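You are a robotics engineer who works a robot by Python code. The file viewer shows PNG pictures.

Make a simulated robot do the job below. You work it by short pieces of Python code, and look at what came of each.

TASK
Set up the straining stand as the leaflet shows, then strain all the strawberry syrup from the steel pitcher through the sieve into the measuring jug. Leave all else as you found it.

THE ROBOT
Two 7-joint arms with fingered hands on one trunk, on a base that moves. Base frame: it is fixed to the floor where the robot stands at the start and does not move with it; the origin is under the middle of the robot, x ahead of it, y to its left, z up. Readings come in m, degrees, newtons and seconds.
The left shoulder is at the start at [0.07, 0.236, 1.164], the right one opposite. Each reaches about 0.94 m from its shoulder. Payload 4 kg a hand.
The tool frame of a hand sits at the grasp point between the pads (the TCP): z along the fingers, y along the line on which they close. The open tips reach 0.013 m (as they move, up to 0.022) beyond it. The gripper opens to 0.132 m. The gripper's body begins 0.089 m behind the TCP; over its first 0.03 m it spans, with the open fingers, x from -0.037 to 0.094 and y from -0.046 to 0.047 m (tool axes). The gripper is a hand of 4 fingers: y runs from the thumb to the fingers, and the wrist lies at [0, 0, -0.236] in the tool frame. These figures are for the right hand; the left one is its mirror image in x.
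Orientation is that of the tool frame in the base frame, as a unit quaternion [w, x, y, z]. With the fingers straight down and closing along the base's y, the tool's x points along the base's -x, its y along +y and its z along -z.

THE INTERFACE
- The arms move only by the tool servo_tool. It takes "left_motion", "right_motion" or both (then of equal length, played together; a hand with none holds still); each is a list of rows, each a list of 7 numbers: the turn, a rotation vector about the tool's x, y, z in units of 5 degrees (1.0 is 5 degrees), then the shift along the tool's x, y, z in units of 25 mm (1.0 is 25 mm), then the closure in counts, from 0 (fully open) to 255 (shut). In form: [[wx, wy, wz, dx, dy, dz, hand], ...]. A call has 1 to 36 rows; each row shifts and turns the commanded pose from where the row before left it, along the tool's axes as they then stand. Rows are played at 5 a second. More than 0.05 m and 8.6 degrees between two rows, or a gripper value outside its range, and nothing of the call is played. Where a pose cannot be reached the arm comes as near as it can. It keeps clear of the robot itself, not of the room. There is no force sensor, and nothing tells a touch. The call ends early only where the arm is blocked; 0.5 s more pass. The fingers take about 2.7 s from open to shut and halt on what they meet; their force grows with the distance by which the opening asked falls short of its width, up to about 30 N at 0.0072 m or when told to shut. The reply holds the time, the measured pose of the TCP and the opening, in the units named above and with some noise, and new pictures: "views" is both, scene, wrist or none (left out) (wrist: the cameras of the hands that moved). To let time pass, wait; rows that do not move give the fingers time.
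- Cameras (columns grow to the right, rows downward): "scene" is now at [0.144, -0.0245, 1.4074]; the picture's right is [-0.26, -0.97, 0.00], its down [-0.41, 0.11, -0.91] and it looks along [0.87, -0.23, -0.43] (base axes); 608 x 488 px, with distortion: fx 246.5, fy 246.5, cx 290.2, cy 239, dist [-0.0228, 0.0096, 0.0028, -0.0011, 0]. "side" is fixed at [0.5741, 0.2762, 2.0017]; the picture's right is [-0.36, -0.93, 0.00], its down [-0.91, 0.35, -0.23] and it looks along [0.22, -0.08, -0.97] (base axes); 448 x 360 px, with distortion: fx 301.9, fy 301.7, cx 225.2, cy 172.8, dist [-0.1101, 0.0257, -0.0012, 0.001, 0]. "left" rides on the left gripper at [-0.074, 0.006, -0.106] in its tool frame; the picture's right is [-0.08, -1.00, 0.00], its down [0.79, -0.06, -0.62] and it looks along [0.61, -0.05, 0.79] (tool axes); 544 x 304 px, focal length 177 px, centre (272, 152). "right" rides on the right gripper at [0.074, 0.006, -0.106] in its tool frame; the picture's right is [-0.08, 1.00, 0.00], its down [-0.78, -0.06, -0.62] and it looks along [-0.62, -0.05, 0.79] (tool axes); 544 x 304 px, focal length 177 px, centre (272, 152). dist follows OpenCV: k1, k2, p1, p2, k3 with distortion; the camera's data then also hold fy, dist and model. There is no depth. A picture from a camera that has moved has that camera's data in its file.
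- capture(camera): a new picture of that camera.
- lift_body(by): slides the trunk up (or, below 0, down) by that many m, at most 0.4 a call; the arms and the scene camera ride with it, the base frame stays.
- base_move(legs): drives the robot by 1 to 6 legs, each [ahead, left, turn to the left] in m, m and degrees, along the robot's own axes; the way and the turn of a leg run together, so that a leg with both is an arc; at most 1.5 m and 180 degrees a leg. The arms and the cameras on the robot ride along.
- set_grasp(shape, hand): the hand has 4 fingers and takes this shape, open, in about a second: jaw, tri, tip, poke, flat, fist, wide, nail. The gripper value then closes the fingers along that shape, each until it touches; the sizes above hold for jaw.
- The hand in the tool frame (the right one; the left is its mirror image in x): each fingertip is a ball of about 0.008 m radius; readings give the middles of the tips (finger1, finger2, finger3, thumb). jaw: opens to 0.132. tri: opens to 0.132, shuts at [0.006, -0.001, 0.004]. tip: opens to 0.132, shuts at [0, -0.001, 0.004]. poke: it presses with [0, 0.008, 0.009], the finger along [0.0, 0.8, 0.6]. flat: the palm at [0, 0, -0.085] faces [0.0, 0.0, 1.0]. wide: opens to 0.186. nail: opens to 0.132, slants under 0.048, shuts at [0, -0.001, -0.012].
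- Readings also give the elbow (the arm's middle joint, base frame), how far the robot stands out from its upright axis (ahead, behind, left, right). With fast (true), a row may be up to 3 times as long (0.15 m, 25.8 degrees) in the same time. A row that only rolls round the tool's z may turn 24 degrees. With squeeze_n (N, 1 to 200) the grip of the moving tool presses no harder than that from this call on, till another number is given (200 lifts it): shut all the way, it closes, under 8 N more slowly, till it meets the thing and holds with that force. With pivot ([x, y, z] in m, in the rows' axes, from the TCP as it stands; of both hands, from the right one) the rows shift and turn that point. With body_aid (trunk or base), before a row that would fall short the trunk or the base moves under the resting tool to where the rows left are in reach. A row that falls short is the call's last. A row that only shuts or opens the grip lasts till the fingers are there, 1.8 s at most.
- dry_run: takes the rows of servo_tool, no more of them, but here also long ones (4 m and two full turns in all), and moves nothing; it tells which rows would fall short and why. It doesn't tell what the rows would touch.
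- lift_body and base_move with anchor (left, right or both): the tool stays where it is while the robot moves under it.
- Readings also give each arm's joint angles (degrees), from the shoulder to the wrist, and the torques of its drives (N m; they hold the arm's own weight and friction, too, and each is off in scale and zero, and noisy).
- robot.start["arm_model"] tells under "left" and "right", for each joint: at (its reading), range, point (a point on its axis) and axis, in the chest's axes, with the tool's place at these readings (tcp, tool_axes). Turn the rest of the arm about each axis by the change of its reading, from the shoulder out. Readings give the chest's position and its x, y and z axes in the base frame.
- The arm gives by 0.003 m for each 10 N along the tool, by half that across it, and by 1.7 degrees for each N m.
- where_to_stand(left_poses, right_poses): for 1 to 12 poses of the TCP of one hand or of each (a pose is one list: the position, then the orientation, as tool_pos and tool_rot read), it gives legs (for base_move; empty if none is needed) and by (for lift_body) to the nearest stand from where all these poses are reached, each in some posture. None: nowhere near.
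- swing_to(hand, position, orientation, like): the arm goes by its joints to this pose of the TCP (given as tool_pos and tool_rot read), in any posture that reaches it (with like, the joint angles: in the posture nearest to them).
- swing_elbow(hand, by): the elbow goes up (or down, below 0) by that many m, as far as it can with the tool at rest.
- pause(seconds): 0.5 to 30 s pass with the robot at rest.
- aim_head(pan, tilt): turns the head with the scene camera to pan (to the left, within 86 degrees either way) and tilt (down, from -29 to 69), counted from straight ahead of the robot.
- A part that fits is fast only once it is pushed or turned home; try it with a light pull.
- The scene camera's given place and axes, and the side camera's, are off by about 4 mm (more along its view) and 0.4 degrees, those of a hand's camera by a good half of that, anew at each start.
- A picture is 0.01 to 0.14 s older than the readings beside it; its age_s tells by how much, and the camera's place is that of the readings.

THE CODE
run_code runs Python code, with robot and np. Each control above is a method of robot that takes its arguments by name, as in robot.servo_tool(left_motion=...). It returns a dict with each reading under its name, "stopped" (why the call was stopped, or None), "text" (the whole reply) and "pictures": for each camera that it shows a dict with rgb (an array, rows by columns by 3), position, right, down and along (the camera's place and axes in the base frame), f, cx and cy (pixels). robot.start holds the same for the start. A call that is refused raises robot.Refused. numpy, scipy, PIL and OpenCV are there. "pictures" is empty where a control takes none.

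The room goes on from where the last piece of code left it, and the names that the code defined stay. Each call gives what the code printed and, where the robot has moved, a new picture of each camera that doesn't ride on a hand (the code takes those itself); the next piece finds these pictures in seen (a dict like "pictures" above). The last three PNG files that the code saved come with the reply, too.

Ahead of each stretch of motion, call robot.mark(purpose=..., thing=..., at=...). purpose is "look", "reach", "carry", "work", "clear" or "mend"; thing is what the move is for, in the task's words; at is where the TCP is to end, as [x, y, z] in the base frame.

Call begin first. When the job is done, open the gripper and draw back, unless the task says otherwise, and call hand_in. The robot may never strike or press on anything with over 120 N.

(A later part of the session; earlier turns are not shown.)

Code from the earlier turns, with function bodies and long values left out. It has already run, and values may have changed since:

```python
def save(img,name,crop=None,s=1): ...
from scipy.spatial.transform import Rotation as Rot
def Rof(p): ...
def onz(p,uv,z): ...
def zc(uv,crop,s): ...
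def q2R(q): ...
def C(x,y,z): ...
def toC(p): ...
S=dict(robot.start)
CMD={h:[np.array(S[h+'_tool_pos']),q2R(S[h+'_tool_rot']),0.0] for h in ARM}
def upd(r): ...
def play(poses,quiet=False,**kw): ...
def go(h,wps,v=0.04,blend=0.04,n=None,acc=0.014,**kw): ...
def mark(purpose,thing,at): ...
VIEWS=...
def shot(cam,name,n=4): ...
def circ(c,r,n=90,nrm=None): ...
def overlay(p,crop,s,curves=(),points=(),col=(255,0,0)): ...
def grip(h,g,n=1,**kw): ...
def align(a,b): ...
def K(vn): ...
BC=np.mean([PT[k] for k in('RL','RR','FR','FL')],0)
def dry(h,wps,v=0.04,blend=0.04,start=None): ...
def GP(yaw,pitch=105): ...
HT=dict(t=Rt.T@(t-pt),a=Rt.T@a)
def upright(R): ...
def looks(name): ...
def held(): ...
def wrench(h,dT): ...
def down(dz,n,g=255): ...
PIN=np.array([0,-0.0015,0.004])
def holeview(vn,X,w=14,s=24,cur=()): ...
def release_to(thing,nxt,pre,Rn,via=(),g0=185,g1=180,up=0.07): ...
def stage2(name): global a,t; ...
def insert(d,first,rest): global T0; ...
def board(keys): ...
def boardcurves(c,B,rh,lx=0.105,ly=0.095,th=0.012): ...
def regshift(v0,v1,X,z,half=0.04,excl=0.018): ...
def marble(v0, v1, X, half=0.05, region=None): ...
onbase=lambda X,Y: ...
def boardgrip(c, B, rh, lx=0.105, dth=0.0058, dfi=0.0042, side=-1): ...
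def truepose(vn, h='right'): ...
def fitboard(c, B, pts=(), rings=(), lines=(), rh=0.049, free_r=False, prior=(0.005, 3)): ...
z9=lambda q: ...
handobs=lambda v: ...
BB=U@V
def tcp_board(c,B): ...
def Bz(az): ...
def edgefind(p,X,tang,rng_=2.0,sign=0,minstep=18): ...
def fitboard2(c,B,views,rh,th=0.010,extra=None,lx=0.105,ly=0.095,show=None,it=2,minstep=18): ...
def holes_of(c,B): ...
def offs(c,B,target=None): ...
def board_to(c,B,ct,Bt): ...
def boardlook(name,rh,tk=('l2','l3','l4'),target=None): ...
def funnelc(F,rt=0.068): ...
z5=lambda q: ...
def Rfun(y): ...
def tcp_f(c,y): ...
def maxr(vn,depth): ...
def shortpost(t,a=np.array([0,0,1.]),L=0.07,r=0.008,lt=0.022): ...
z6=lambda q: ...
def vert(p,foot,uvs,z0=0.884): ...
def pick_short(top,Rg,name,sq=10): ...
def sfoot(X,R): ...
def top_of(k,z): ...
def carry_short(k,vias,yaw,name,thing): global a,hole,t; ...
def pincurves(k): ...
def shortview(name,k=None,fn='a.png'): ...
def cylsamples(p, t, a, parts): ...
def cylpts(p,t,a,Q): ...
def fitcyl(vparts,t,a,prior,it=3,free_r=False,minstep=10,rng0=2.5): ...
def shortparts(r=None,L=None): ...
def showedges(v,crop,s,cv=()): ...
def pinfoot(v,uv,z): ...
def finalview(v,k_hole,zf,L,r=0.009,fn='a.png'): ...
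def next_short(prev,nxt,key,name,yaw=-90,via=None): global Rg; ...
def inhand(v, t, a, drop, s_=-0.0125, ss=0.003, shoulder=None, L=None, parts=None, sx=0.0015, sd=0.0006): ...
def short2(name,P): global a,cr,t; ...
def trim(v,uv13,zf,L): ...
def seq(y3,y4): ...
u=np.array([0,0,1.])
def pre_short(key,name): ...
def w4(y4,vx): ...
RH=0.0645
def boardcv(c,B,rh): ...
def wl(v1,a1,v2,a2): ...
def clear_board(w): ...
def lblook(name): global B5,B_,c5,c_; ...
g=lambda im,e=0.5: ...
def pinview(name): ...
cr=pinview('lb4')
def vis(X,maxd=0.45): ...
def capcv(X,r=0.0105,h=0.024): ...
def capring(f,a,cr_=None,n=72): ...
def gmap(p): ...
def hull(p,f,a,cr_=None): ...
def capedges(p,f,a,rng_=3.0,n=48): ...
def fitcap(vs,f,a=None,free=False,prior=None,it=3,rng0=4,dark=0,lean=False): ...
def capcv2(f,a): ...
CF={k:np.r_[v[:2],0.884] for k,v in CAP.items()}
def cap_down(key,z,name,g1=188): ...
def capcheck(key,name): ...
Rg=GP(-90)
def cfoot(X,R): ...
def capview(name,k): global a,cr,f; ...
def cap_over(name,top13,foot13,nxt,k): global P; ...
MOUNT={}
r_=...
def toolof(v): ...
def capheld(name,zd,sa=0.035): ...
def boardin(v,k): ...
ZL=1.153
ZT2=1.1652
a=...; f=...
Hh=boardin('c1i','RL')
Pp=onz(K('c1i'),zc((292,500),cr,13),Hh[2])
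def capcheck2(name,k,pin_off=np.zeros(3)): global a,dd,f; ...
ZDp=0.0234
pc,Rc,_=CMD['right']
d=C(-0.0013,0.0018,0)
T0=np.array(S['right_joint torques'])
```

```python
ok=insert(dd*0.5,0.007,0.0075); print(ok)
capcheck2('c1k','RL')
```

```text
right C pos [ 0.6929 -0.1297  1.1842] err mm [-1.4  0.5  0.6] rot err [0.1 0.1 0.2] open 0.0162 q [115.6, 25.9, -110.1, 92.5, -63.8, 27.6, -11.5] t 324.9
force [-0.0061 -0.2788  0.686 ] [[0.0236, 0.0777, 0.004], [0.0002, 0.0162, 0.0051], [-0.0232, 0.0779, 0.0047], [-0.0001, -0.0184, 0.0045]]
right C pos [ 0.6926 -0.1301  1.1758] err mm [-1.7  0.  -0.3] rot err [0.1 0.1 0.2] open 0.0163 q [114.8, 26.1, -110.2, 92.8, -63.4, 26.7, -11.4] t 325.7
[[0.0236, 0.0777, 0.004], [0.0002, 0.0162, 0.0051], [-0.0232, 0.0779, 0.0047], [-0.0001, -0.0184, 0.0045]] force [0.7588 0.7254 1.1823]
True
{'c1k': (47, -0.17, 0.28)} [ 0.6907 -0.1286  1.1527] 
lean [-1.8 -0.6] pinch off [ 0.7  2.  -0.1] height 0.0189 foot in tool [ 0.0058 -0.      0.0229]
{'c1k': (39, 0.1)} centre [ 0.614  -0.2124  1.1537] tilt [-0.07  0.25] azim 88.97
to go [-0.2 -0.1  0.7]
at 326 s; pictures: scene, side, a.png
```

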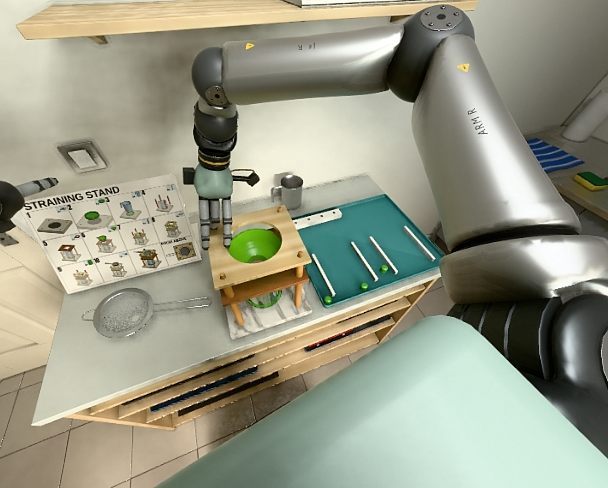

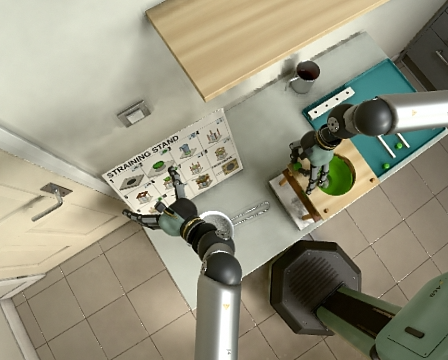

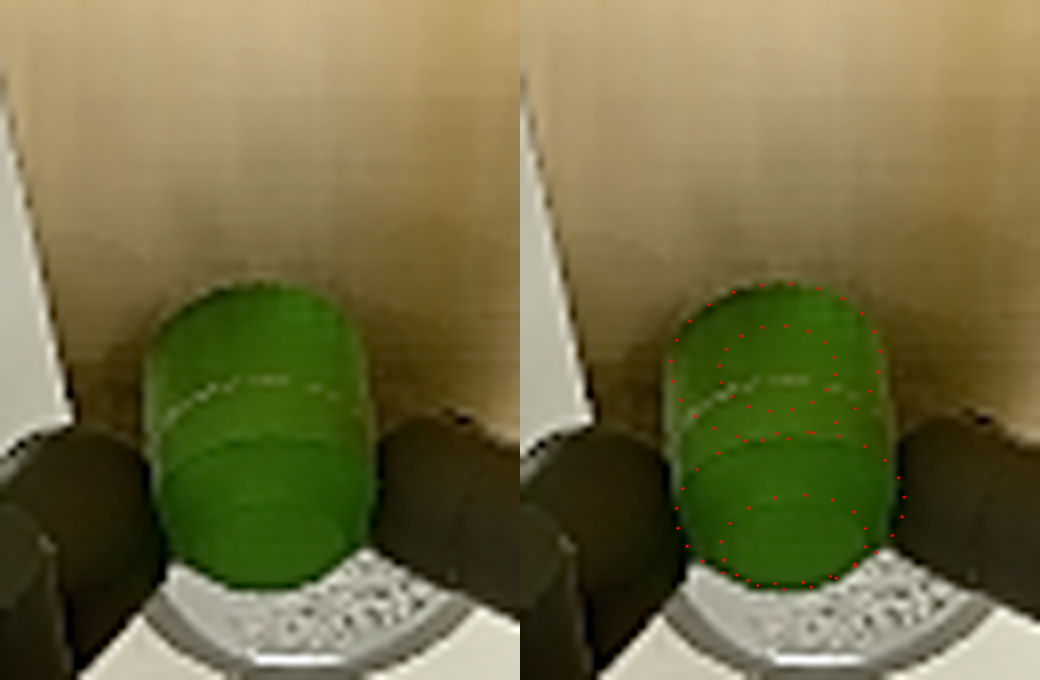

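```python
down(0.003,2); capcheck2('c1l','RL')
```

```text
right C pos [ 0.6923 -0.1299  1.1753] err mm [-1.9  0.3  2.2] rot err [ 0.2 -0.   0.3] open 0.0165 q [114.6, 26.1, -110.2, 92.8, -63.3, 26.6, -11.5] t 326.4
[[0.0236, 0.0777, 0.004], [0.0002, 0.0162, 0.0051], [-0.0232, 0.0779, 0.0047], [-0.0001, -0.0167, 0.0042]] force [0.975  0.3971 5.8365]
{'c1l': (48, -0.14, 0.22)} [ 0.6913 -0.1271  1.1533] 
lean [-1.2 -0.1] pinch off [0.1 1.1 0. ] height 0.0190 foot in tool [0.0055 0.     0.0229]
{'c1l': (39, 0.11)} centre [ 0.6149 -0.2113  1.1548] tilt [0.01 0.23] azim 88.96
to go [ 0.1 -0.6  1.1]
at 326 s; pictures: scene, side, a.png
```

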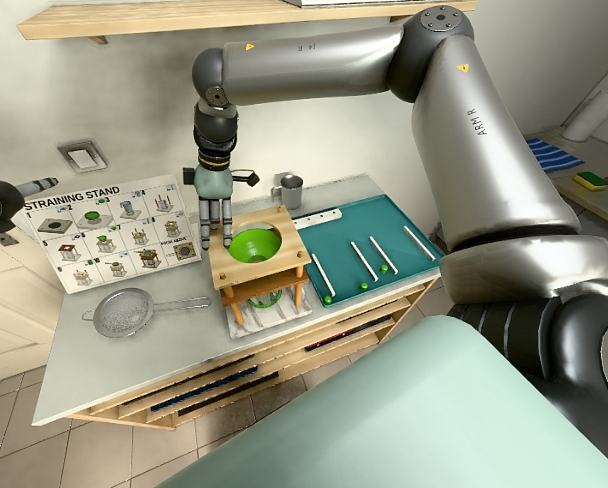

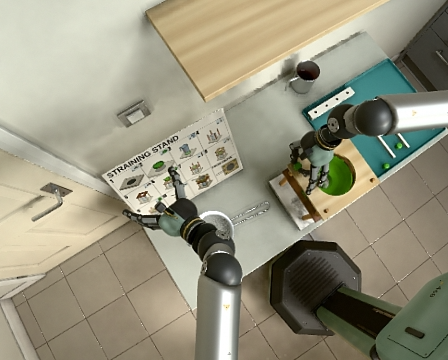

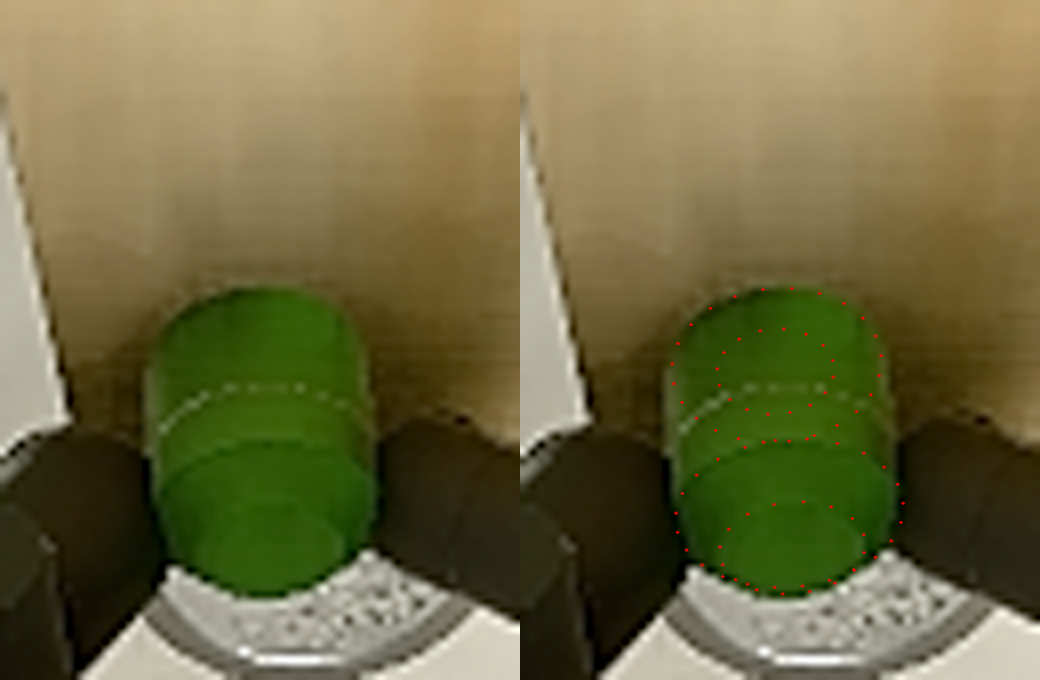

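```python
pc,Rc,_=CMD['right']; PINC=PIN+[0,0.0018,0]
def wcap(key,yaw,z,via):
    R=GP(yaw); pk=np.r_[CF[key][:2],z]-R@PINC
    return [(pc+u*0.045,Rc,185)]+[(C(*x),GP(y),185) for x,y in via]+[(pk+C(0.02,0.01,0.10),R,188),(pk+u*0.045,R,190)],R,pk
fl=top_of('FL',1.176)
for yaw in(-75,-90):
    w,R,pk=wcap('c4',yaw,0.899,[((0.68,-0.40,1.215),-85),((0.64,-0.55,1.10),-80)])
    dry('right',w+[(pk,R)],blend=0.035)
    dry('right',w+[(pk,R),(pk+u*0.06,R),(C(0.63,-0.53,1.10),R),(C(0.61,-0.41,1.225),GP(-85)),(fl+u*0.05,GP(-95)),(fl,GP(-95))],blend=0.035)
```

```text
22 rows: every row is in reach
36 rows: every row is in reach
22 rows: every row is in reach
36 rows: every row is in reach
at 326 s; pictures: scene, side
```

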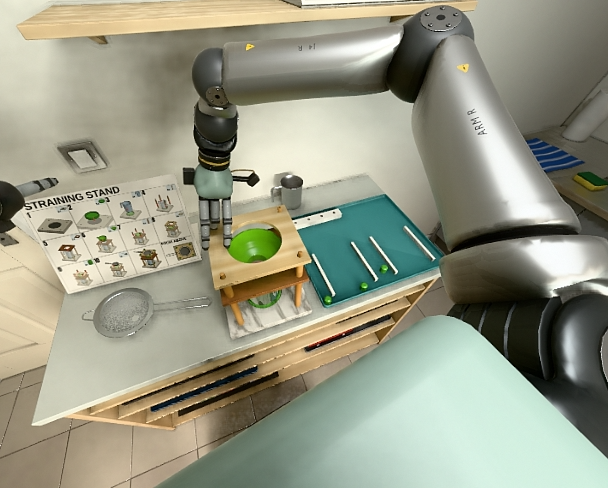

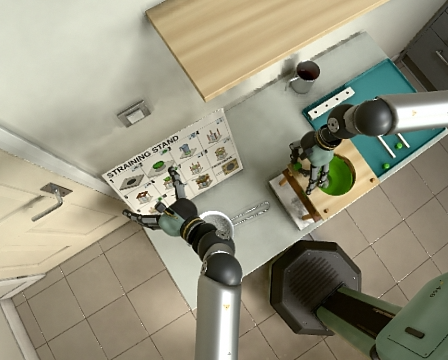

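```python
def cap_next(prev,nxt,key,yaw,z,via,name):
    global Rg
    w,Rg,pk=wcap(key,yaw,z,via)
    if not dry('right',w+[(pk,Rg)],blend=0.035): return
    mark('clear',prev,pc+u*0.045); grip('right',185,1)
    mark('reach',nxt,pk); go('right',w,blend=0.035)
    looks(name); f0,_=fitcap([name],CF[key]); print('was',toC(CF[key])); CF[key]=f0
    pt,Rt=toolof(name); print('picture pose - command',toC(pt-CMD['right'][0])*1000)
    save(g(overlay(K(name),(190,30,350,160),6,capcv2(f0,u)),0.8),'a.png')
cap_next('first green cap','second green cap','c4',-88,0.899,[((0.68,-0.40,1.215),-88),((0.64,-0.55,1.10),-85)],'c4p')
```

```text
22 rows: every row is in reach
open 0.0359 [[0.0231, 0.0992, -0.0084], [0.0003, 0.026, 0.0049], [-0.0229, 0.1014, -0.0126], [-0.0002, -0.0277, 0.0033]] t 328.1
right C pos [ 0.562  -0.6189  0.947 ] err mm [-1.2  1.8 -0.8] rot err [ 0.2 -0.2  0.3] open 0.0341 q [111.8, 85.6, -136.9, 92.2, -64.3, 16.1, -78.6] t 333.4
{'c4p': (44, 0.13, 0.2)} [ 0.5631 -0.619   0.8842] 
was [ 0.5627 -0.6197  0.8837]
picture pose - command [-1.8862  1.4245 -0.3045]
at 333 s; pictures: scene, side, a.png
```

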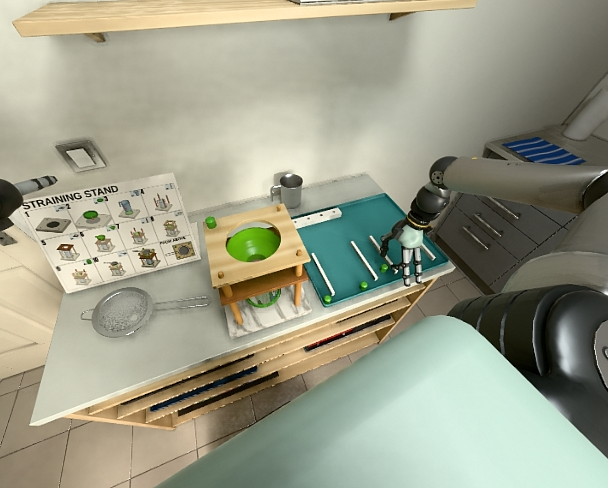

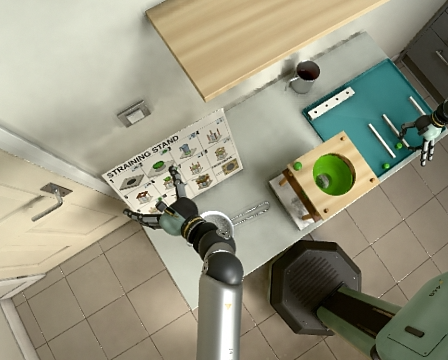

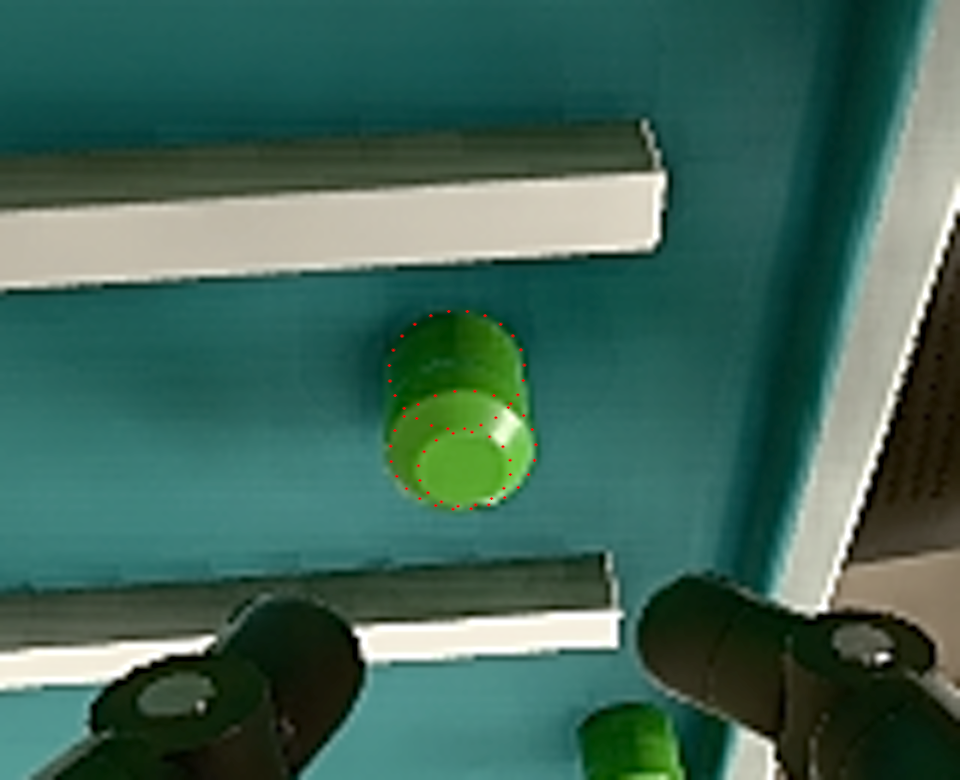

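```python
def cap_pick(key,z,name,prev,g1=194,tol=0.0028):
    global T0,ZDp,f,a
    pt,Rt=toolof(prev); e=(pt-CMD['right'][0])*[1,1,0]; tg=np.r_[CF[key][:2],z]-Rg@PINC-0.6*e
    T0=np.array(S['right_joint torques'])
    go('right',[(tg+u*0.02,Rg,g1),(tg,Rg,g1)],v=0.016,acc=0.006)
    shot('right',name+'a',3); f0,_=fitcap([name+'a'],CF[key]); pt,Rt=toolof(name+'a'); pn=pt+Rt@PINC; o=Rt.T@(np.r_[f0[:2],pn[2]]-pn); F=wrench('right',np.array(S['right_joint torques'])-T0)
    print('off',np.round(o*1000,1),'pinch z %.4f'%pn[2],'force',F)
    save(g(overlay(K(name+'a'),(205,70,345,190),6,capcv2(f0,u)),0.7),'b.png')
    if abs(o[0])>tol or abs(o[1])>0.004 or F[2]>4: return False
    pc,Rc,_=CMD['right']; d=Rt@(o*[1,1,0])*0.6; d[2]=0
    if np.linalg.norm(d)>0.0007: play({'right':[(pc+d,Rc,g1)]},quiet=True)
    grip('right',255,1,squeeze_n=9); shot('right',name+'b',3)
    ZDp=(pt[2]+toolof(name+'b')[0][2]+S['right_tool_pos'][2])/3-0.884; f,a=capheld(name+'b',ZDp)
    return 0.013<S['right_opening']<0.023
def cap_carry(k,via,yaw,name,thing):
    pc,Rc,_=CMD['right']; Rb=upright(GP(yaw))
    Rb=(Rot.from_matrix([Rb,GP(yaw)]).mean()).as_matrix()
    w=[(pc+u*0.05,Rc)]+[(C(*x),GP(y)) for x,y in via]+[cfoot(top_of(k,ZT2+0.035),Rb),cfoot(top_of(k,ZT2+0.009),Rb)]
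    if not dry('right',w+[cfoot(top_of(k,ZL-0.004),Rb)]): return
    mark('carry',thing,cfoot(top_of(k,ZL),Rb)[0]); go('right',w,v=0.036,acc=0.008,blend=0.04); print(S['right_fingertips'])
    capcheck2(name,k)
if cap_pick('c4',0.899,'c4','c4p'):
    cap_carry('FL',[((0.63,-0.53,1.10),-88),((0.61,-0.41,1.228),-88)],-95,'c4h','second green cap')
```

```text
right C pos [ 0.5635 -0.6205  0.9023] err mm [-1.3  0.4 -0.5] rot err [ 0.2 -0.2  0.3] open 0.0312 q [97.6, 81.9, -131.5, 88.5, -55.5, 17.4, -78.0] t 335.0
{'c4a': (48, 0.03, 0.25)} [ 0.5633 -0.6181  0.884 ] 
off [-0.5 -1.5  0.1] pinch z 0.8995 force [ 0.9899  1.9898 -3.4234]
open 0.0187 [[0.0233, 0.0956, -0.0055], [-0.0003, 0.016, 0.0053], [-0.0234, 0.0932, -0.0052], [-0.0002, -0.0176, 0.0026]] t 336.8
{'c4b': (47, 0.23, 0.4)} [ 0.5614 -0.6191  0.8858] 
lean [0.4 0.8] pinch off [ 0.8  1.6 -0.2] height 0.0152 foot in tool [0.0048 0.0002 0.0183]
23 rows: every row is in reach
right C pos [ 0.54   -0.1251  1.1944] err mm [-2.5  2.   1.3] rot err [-0.  -0.1 -0.2] open 0.0186 q [122.7, 32.0, -106.4, 124.7, -58.7, 21.0, 20.6] t 343.0
[[0.023, 0.0807, 0.0036], [-0.0003, 0.016, 0.0053], [-0.0229, 0.0786, 0.0032], [0.0001, -0.0172, 0.0032]]
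{'c4h': (47, -0.01, 0.22)} [ 0.5388 -0.1253  1.1755] 
lean [-2.8  0.2] pinch off [ 0.7  1.1 -0.1] height 0.0150 foot in tool [ 0.0046 -0.0009  0.0185]
{'c4h': (44, 0.1)} centre [ 0.6147 -0.2123  1.1532] tilt [-0.18  0.16] azim 88.91
to go [  2.5  -0.6 -22.8]
at 343 s; pictures: scene, side, b.png, a.png
```

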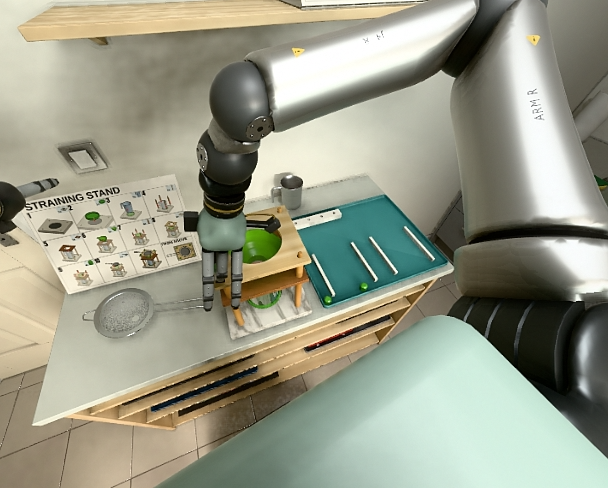

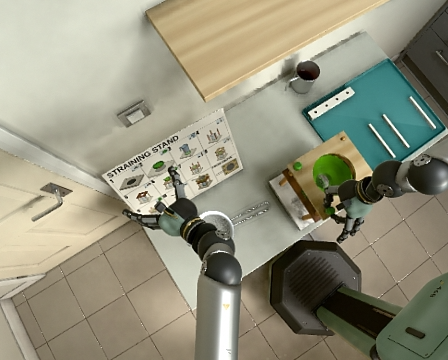

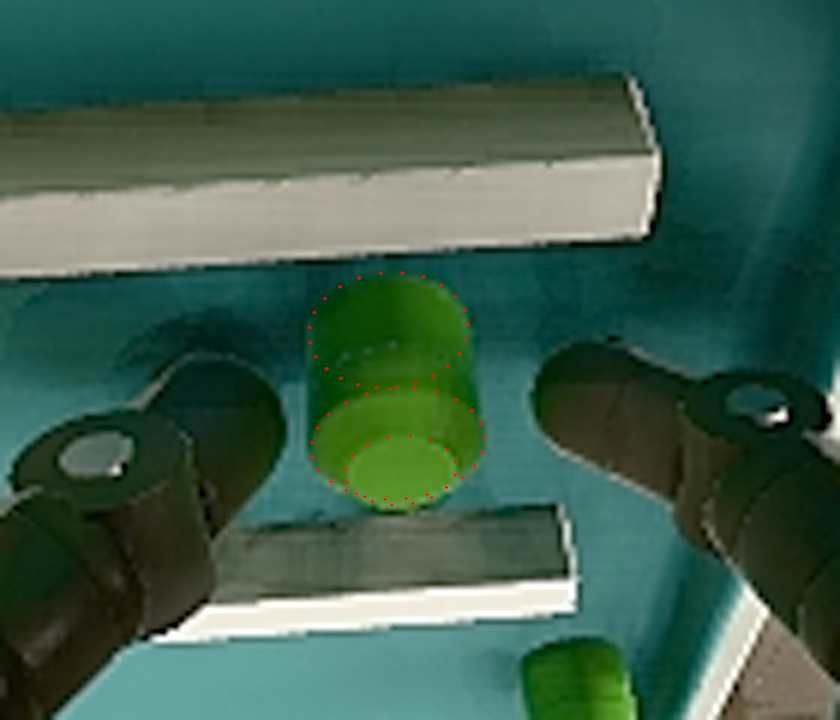

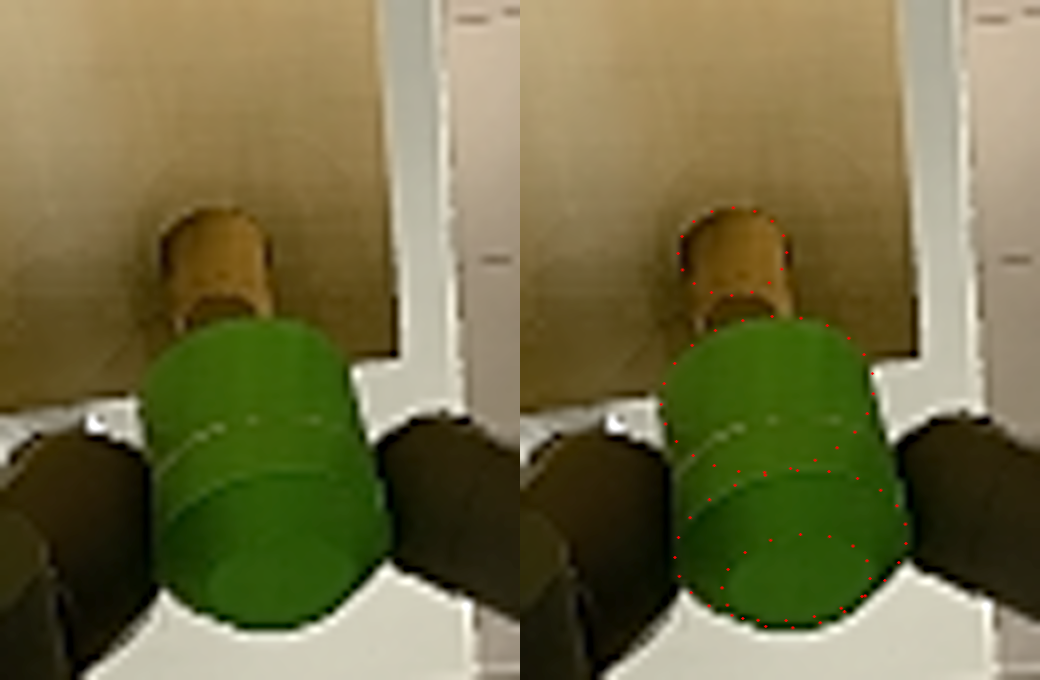

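```python
def capheld(name,zd,sa=np.array([0.03,0.12,0.12])):
    pt,Rt=toolof(name); T=np.array(S['right_fingertips']); pc_=pt+Rt@((T[1]+T[3])/2); dn=Rg.T@[0,0,-1.]
    a0=-Rt@dn; f0=pc_-a0*(zd-0.004)+Rt[:,1]*0.001
    def pr(f_,a_): d=pc_-f_; o=Rt.T@(f_+a_*(d@a_)-pc_); return np.r_[o[0]/0.002,((Rt.T@(f_-pt))@dn-zd)/0.0004,(Rt.T@a_+dn)/sa]
    f_,a_=fitcap([name],f0,a0,prior=pr,dark=0,it=4); d=pc_-f_
    print('lean',np.round(np.degrees(toC(a_)[:2]),1),'pinch off',np.round(Rt.T@(f_+a_*(d@a_)-pc_)*1000,1),'height %.4f'%(d@a_),'foot in tool',Rt.T@(f_-pt))
    HT.update(t=Rt.T@(f_-pt),a=Rt.T@a_); return f_,a_
def cap_near(name,nxt,k,h=0.0142,k_lean=0.9):
    global f,a
    f,a=capheld(name,ZDp); Hh=boardin(name,k); pc,Rc,_=CMD['right']
    D=Rot.from_rotvec(Rot.from_matrix(align(a,u)).as_rotvec()*k_lean).as_matrix(); fc=pc+Rc@HT['t']
    go('right',[(fc+(Hh+u*h-f)+D@(pc-fc),D@Rc)],v=0.007,acc=0.005); capcheck2(nxt,k)
cap_near('c4h','c4i','FL')
```

```text
{'c4h': (48, -0.1, 0.2)} [ 0.5391 -0.1253  1.1754] 
lean [-4.5  0.3] pinch off [ 0.7  1.3 -0. ] height 0.0150 foot in tool [ 0.0046 -0.0012  0.0185]
{'c4h': (44, 0.1)} centre [ 0.6147 -0.2123  1.1532] tilt [-0.18  0.16] azim 88.91
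right C pos [ 0.5436 -0.1272  1.1861] err mm [-2.6  0.7  1.6] rot err [ 0.  -0.2 -0.1] open 0.0186 q [120.5, 32.4, -107.4, 121.5, -58.1, 23.9, 17.9] t 344.3
{'c4i': (48, -0.05, 0.2)} [ 0.5418 -0.1268  1.1662] 
lean [ 1.  -0.1] pinch off [ 0.7  1.3 -0.1] height 0.0149 foot in tool [ 0.0046 -0.0008  0.0185]
{'c4i': (44, 0.1)} centre [ 0.6154 -0.212   1.1536] tilt [0.01 0.39] azim 89.13
to go [ -0.1   0.9 -13.1]
at 344 s; pictures: scene, side, a.png
```

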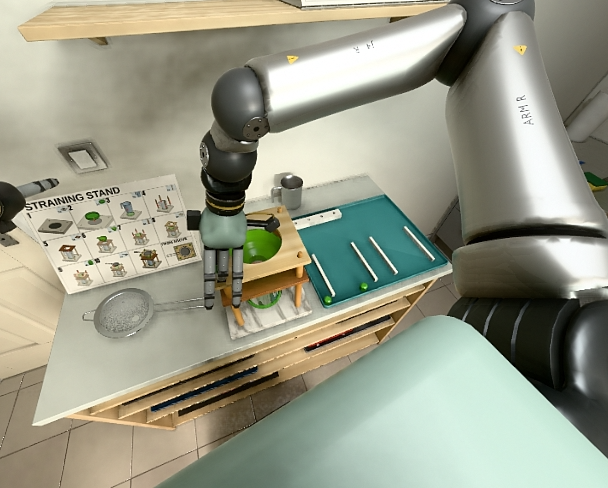

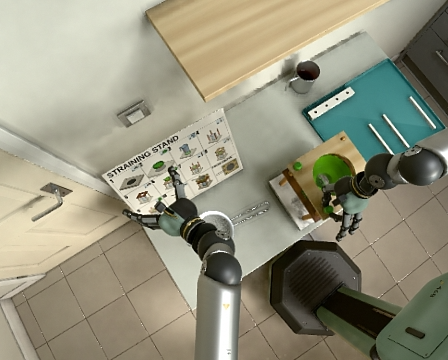

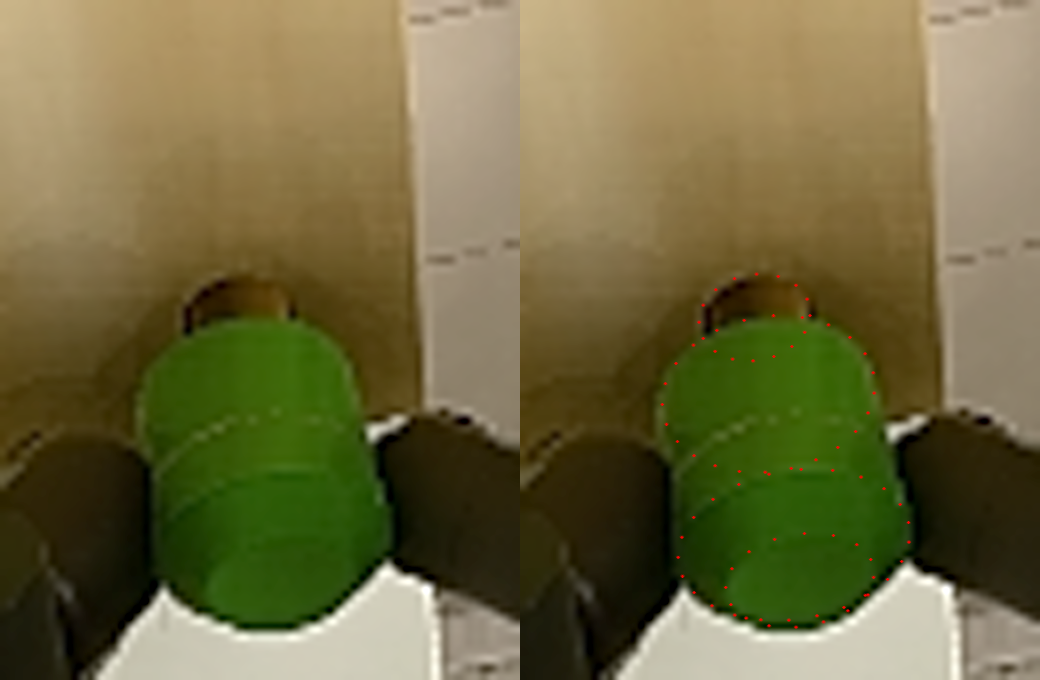

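```python
mark('work','second green cap',CMD['right'][0]-u*0.015)
ok=insert(C(-0.0004,0.0007,0),0.007,0.0095); print(ok)
capcheck2('c4k','FL')
```

```text
right C pos [ 0.5435 -0.1259  1.1781] err mm [-2.3  1.2  0.6] rot err [-0.1 -0.1 -0.1] open 0.0186 q [119.6, 32.2, -107.7, 121.6, -57.8, 22.8, 17.7] t 345.6
force [-0.6086 -0.5274  1.2667] [[0.023, 0.0807, 0.0036], [-0.0003, 0.016, 0.0053], [-0.0229, 0.0786, 0.0032], [0.0001, -0.0172, 0.0032]]
right C pos [ 0.5434 -0.127   1.1708] err mm [-2.3  0.1  2.8] rot err [ 0.1 -0.4 -0.3] open 0.0188 q [118.8, 32.3, -108.1, 121.7, -57.5, 21.7, 17.4] t 346.6
[[0.023, 0.0807, 0.0036], [-0.0003, 0.016, 0.0053], [-0.0229, 0.0786, 0.0032], [0.0001, -0.0172, 0.0032]] force [-1.2215 -0.4412  7.2707]
True
{'c4k': (48, 0.05, 0.21)} [ 0.5408 -0.1261  1.1528] 
lean [ 1.1 -0.2] pinch off [-0.1  1.4  0.2] height 0.0148 foot in tool [ 0.0038 -0.0006  0.0186]
{'c4k': (42, 0.17)} centre [ 0.6148 -0.2127  1.1542] tilt [-0.12  0.41] azim 88.86
to go [ 0.7 -0.1  0.6]
at 347 s; pictures: scene, side, a.png
```

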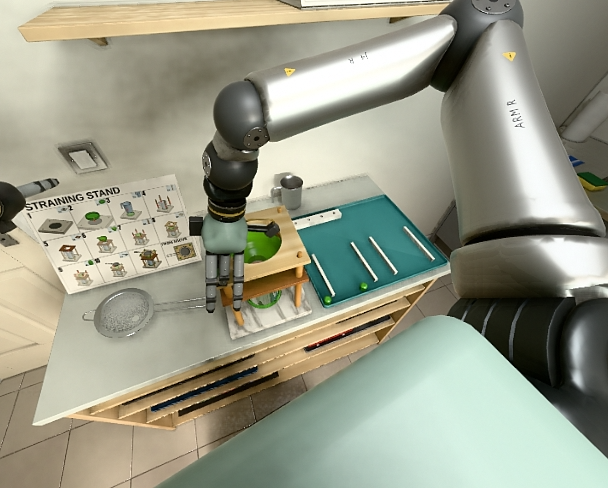

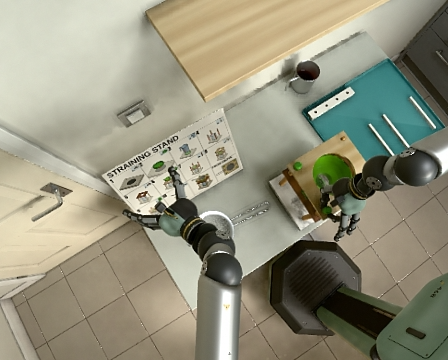

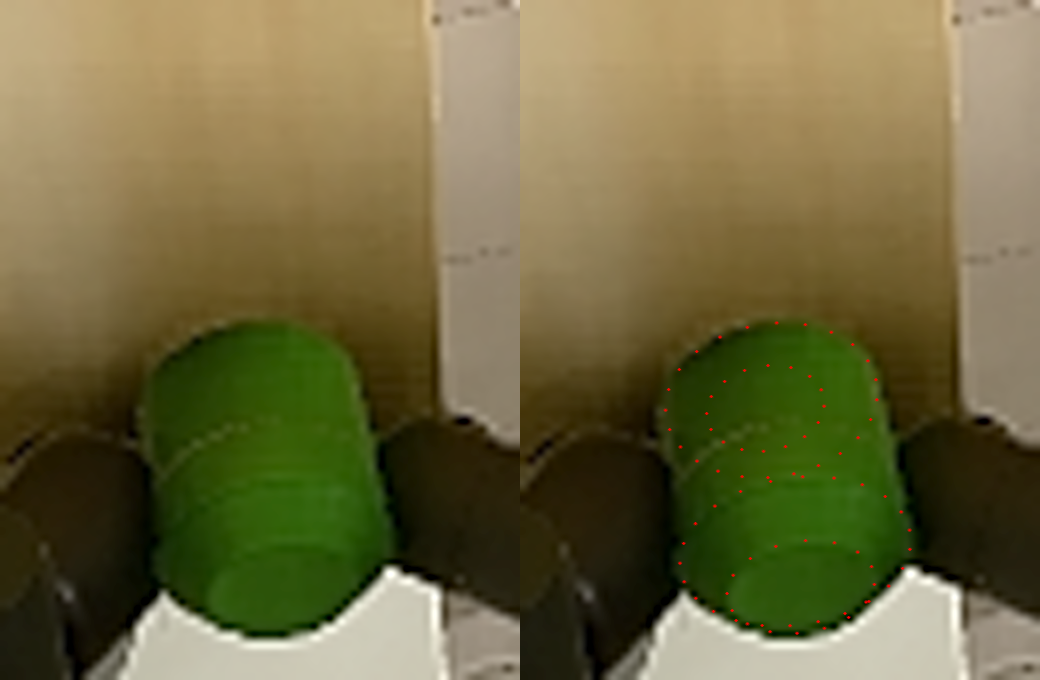

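```python
pc,Rc,_=CMD['right']; rrp=top_of('RR',1.176)
def wcap(key,yaw,z,via,pitch=105):
    R=GP(yaw,pitch); pk=np.r_[CF[key][:2],z]-R@PINC
    return [(pc+u*0.045,Rc,185)]+[(C(*x),GP(y,(pitch+105)/2),185) for x,y in via]+[(pk+C(0.02,0.01,0.10),R,188),(pk+u*0.045,R,190)],R,pk
for yaw,pitch in((-12,105),(-12,95),(0,100),(-20,100)):
    w,R,pk=wcap('c3',yaw,0.9,[((0.59,-0.40,1.215),-55),((0.58,-0.48,1.10),-25)],pitch)
    print(yaw,pitch); dry('right',w+[(pk,R)],blend=0.035)
    dry('right',w+[(pk,R),(pk+u*0.06,R),(C(0.60,-0.48,1.10),R),(C(0.66,-0.39,1.215),GP(-35)),(rrp+u*0.04,GP(-45)),(rrp,GP(-45))],blend=0.035)
```

```text
-12 105
22 rows: every row is in reach
34 rows: every row is in reach
-12 95
22 rows: every row is in reach
34 rows: every row is in reach
0 100
23 rows: every row is in reach
36 rows: every row is in reach
-20 100
22 rows: every row is in reach
34 rows: every row is in reach
at 347 s; pictures: scene, side
```

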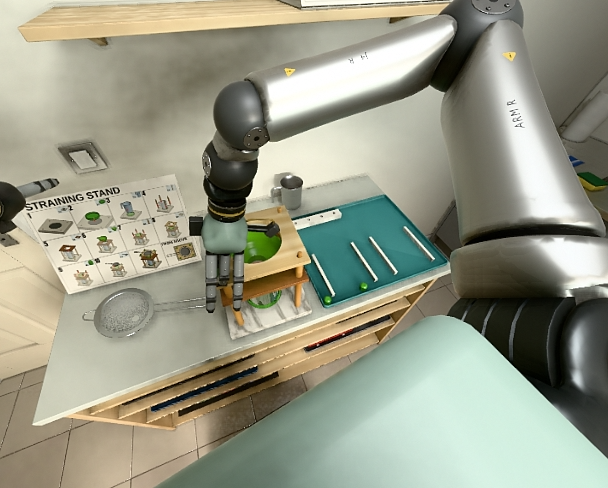

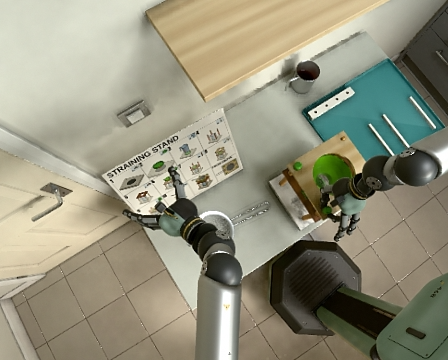

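```python
cap_next('second green cap','third green cap','c3',-8,0.9,[((0.59,-0.40,1.218),-55),((0.58,-0.48,1.10),-22)],'c3p')
save(g(overlay(K('c3p'),(100,0,440,240),3.5,capcv2(CF['c3'],u)+capcv2(CF['c2'],u)),0.8),'b.png')
```

```text
22 rows: every row is in reach
open 0.0408 [[0.0228, 0.1013, -0.0108], [0.0009, 0.026, 0.0048], [-0.0237, 0.1013, -0.0117], [0.0004, -0.0301, 0.003]] t 348.3
right C pos [ 0.5268 -0.5196  0.949 ] err mm [-2.2  0.5  0.2] rot err [0.1 0.  0.1] open 0.0344 q [105.4, 67.7, -134.2, 108.3, -71.1, 6.6, -127.6] t 353.5
{'c3p': (34, -0.06, 0.19)} [ 0.5277 -0.5211  0.884 ] 
was [ 0.528  -0.5204  0.8842]
picture pose - command [-3.6988 -0.3933  0.9133]
at 354 s; pictures: scene, side, a.png, b.png
```

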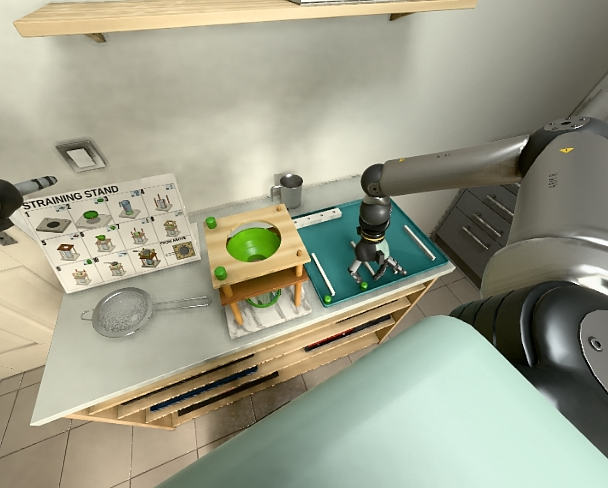

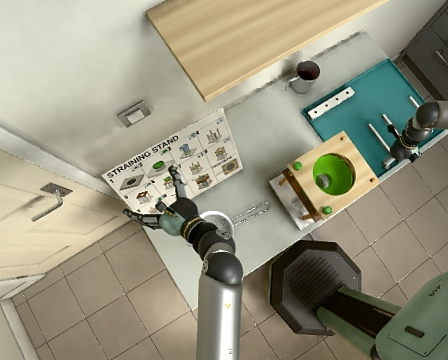

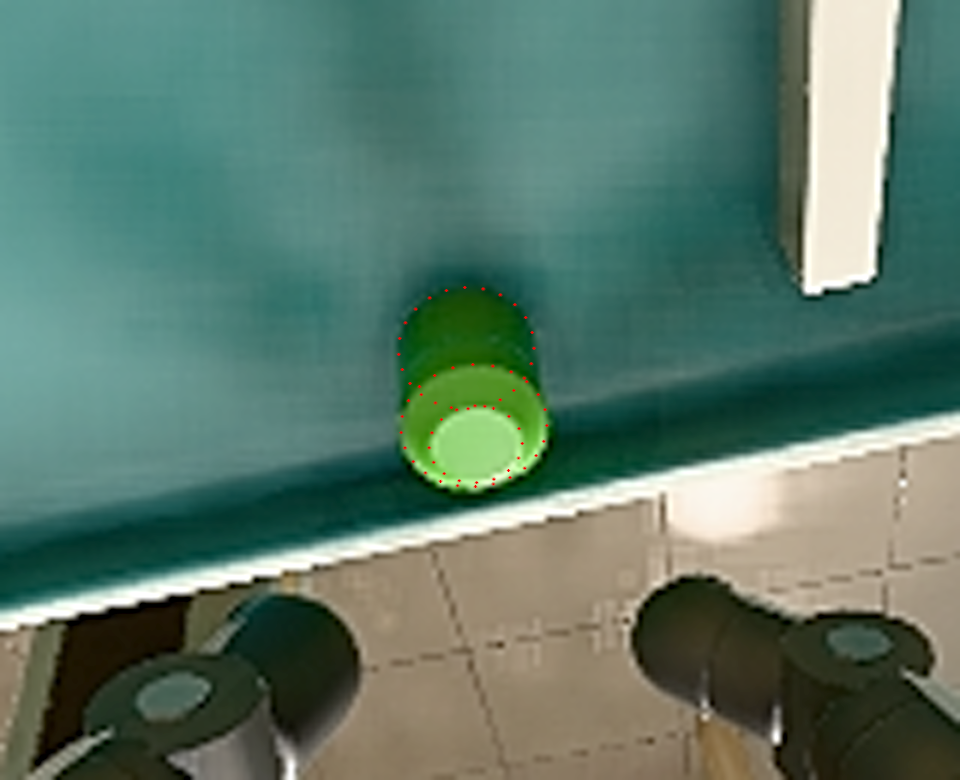

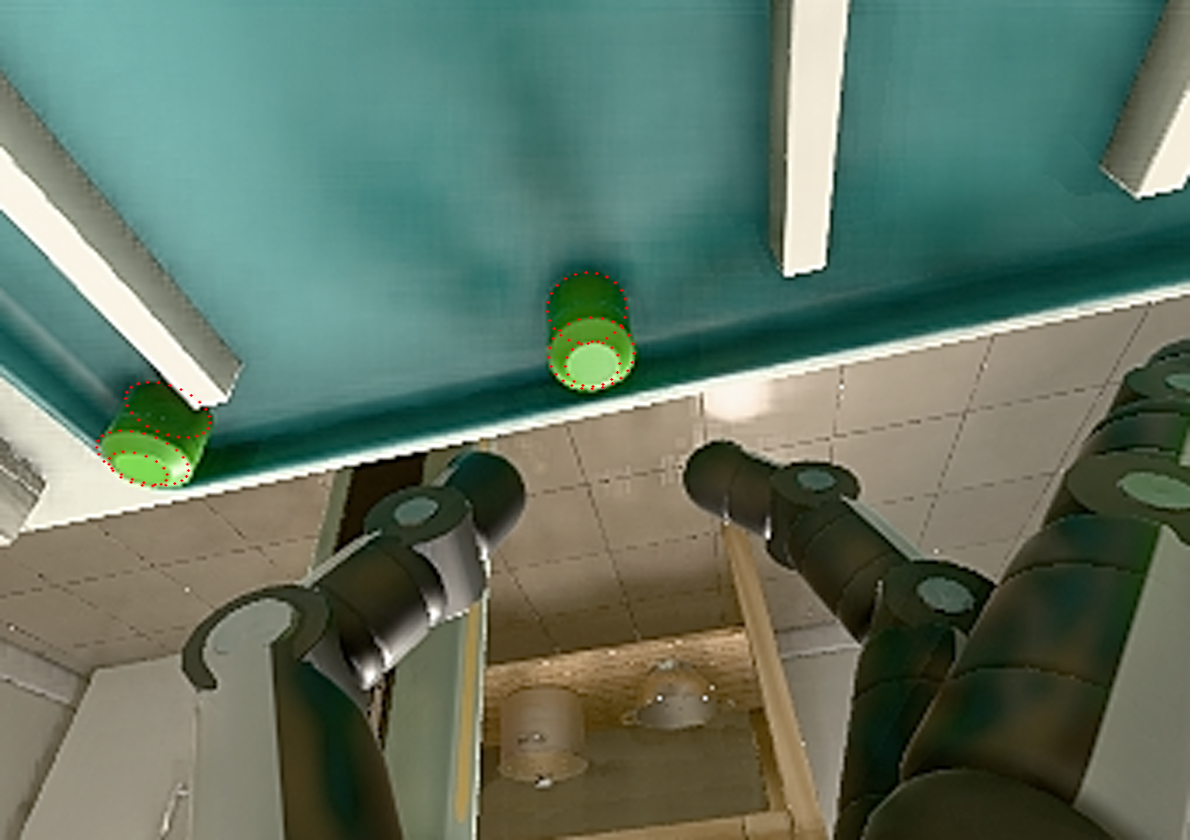

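```python
if cap_pick('c3',0.900,'c3','c3p'):
    cap_carry('RR',[((0.60,-0.48,1.10),-12),((0.66,-0.40,1.218),-35)],-45,'c3h','third green cap')
```

```text
right C pos [ 0.529  -0.5197  0.9042] err mm [-2.1  0.8  0.4] rot err [0.1 0.  0.1] open 0.0318 q [94.5, 66.2, -128.1, 103.3, -68.0, 3.9, -129.7] t 355.2
{'c3a': (32, -0.08, 0.16)} [ 0.5268 -0.5201  0.8839] 
off [ 0.6 -0.  -0.2] pinch z 0.9004 force [-0.3041  0.6237  0.9924]
open 0.0182 [[0.0228, 0.0913, -0.0019], [0.0002, 0.0158, 0.0041], [-0.0229, 0.0929, -0.0043], [-0.0008, -0.0188, 0.0027]] t 356.7
{'c3b': (32, -0.08, 0.15)} [ 0.5267 -0.5196  0.8839] 
lean [-0.1 -1.2] pinch off [ 0.8  1.8 -0.1] height 0.0169 foot in tool [ 0.0049 -0.0009  0.0196]
17 rows: every row is in reach
right C pos [ 0.6856 -0.2999  1.1955] err mm [-3.  -0.2  1. ] rot err [-0.1 -0.1 -0.1] open 0.0179 q [126.3, 31.5, -130.1, 87.2, -72.8, 46.4, -77.8] t 361.7
[[0.023, 0.0873, 0.0012], [0.0002, 0.0158, 0.0041], [-0.0228, 0.0877, 0.0004], [-0.0008, -0.0188, 0.0027]]
{'c3h': (33, -0.11, 0.21)} [ 0.685  -0.3     1.1753] 
lean [1.6 1.1] pinch off [ 0.9  1.6 -0.2] height 0.0170 foot in tool [ 0.0049 -0.0005  0.0197]
{'c3h': (88, 0.06)} centre [ 0.6153 -0.2134  1.1537] tilt [-0.19  0.21] azim 88.97
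to go [  3.7   0.2 -21.1]
at 362 s; pictures: scene, side, b.png, a.png
```

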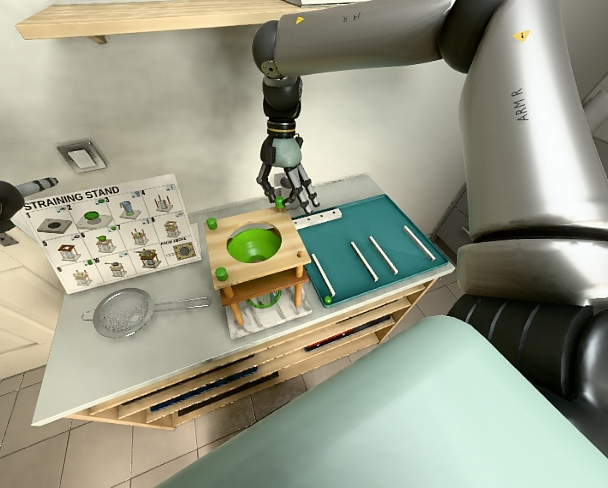

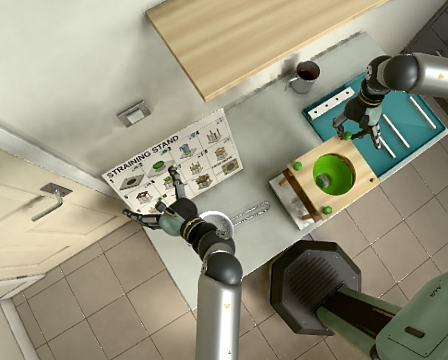

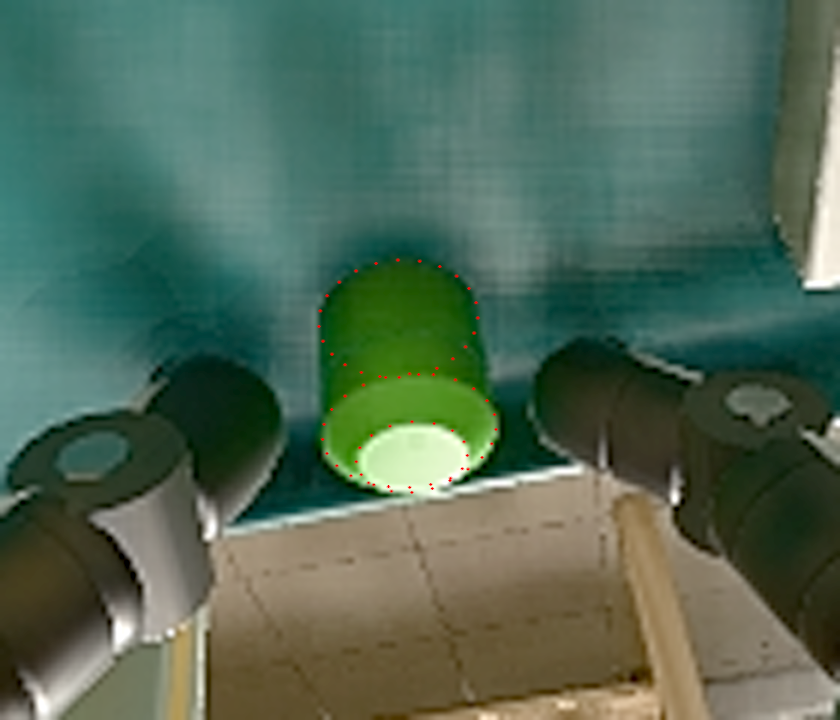

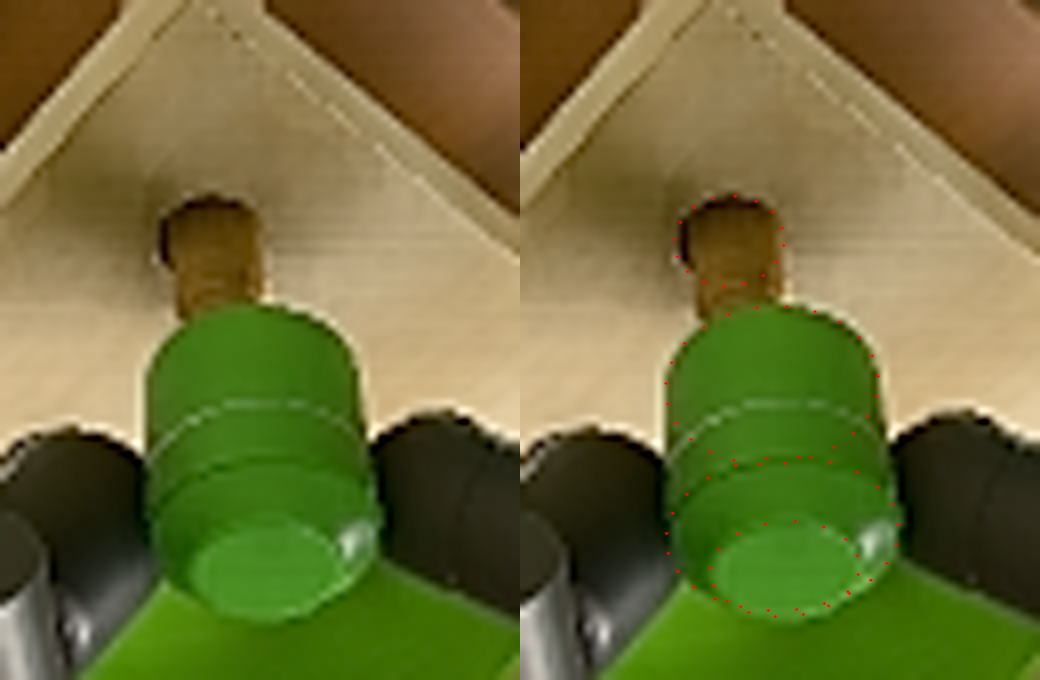

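```python
cap_near('c3h','c3i','RR',k_lean=0.5)
d=dd+CMD['right'][1][:,1]*0.0007; print(toC(d)*1000)
if np.linalg.norm(d[:2])<0.0022:
    mark('work','third green cap',CMD['right'][0]-u*0.015)
    ok=insert(d*0.85,0.007,max(0.0,-dd[2]-0.007+0.003)); print(ok)
    capcheck2('c3k','RR')
```

```text
{'c3h': (33, -0.11, 0.21)} [ 0.685  -0.3     1.1753] 
lean [1.6 1.1] pinch off [ 0.9  1.6 -0.2] height 0.0170 foot in tool [ 0.0049 -0.0005  0.0197]
{'c3h': (88, 0.06)} centre [ 0.6153 -0.2134  1.1537] tilt [-0.19  0.21] azim 88.97
right C pos [ 0.6904 -0.3006  1.1878] err mm [-1.6 -0.9  0.2] rot err [-0.3 -0.1 -0.1] open 0.0179 q [125.6, 32.5, -129.7, 87.9, -71.5, 44.7, -77.2] t 362.7
{'c3i': (36, -0.2, 0.31)} [ 0.6886 -0.2997  1.1679] 
lean [-0.2 -0.3] pinch off [ 1.5  1.7 -0.3] height 0.0171 foot in tool [ 0.0055 -0.0007  0.0196]
{'c3i': (96, 0.05)} centre [ 0.6146 -0.2121  1.1539] tilt [-0.15  0.18] azim 88.89
to go [ -0.7   1.2 -13.5]
[ -1.1543   0.6554 -13.4782]
right C pos [ 0.6896 -0.2995  1.1809] err mm [-1.4 -0.4  0.3] rot err [-0.2 -0.  -0.1] open 0.0179 q [124.9, 32.8, -129.4, 88.4, -71.0, 44.0, -76.6] t 363.9
force [ 0.2302 -0.0831  0.1966] [[0.023, 0.0873, 0.0012], [0.0002, 0.0158, 0.0041], [-0.0228, 0.0877, 0.0004], [-0.0008, -0.0188, 0.0027]]
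right C pos [ 0.6885 -0.2998  1.1723] err mm [-2.5 -0.7  1.2] rot err [-0.1 -0.2 -0.1] open 0.0176 q [124.0, 33.2, -129.2, 89.0, -70.3, 42.9, -76.1] t 364.9
[[0.023, 0.0873, 0.0012], [0.0002, 0.0158, 0.0041], [-0.0228, 0.0877, 0.0004], [-0.0008, -0.0188, 0.0027]] force [0.8272 0.1008 3.4513]
True
{'c3k': (44, 0.01, 0.25)} [ 0.686  -0.2997  1.1538] 
lean [0.2 1.3] pinch off [ 0.6  1.7 -0.1] height 0.0169 foot in tool [ 0.0047 -0.0003  0.0196]
{'c3k': (91, 0.05)} centre [ 0.6143 -0.2134  1.1541] tilt [-0.07  0.19] azim 88.80
to go [ 1.5 -0.2  0.6]
at 365 s; pictures: scene, side, a.png
```

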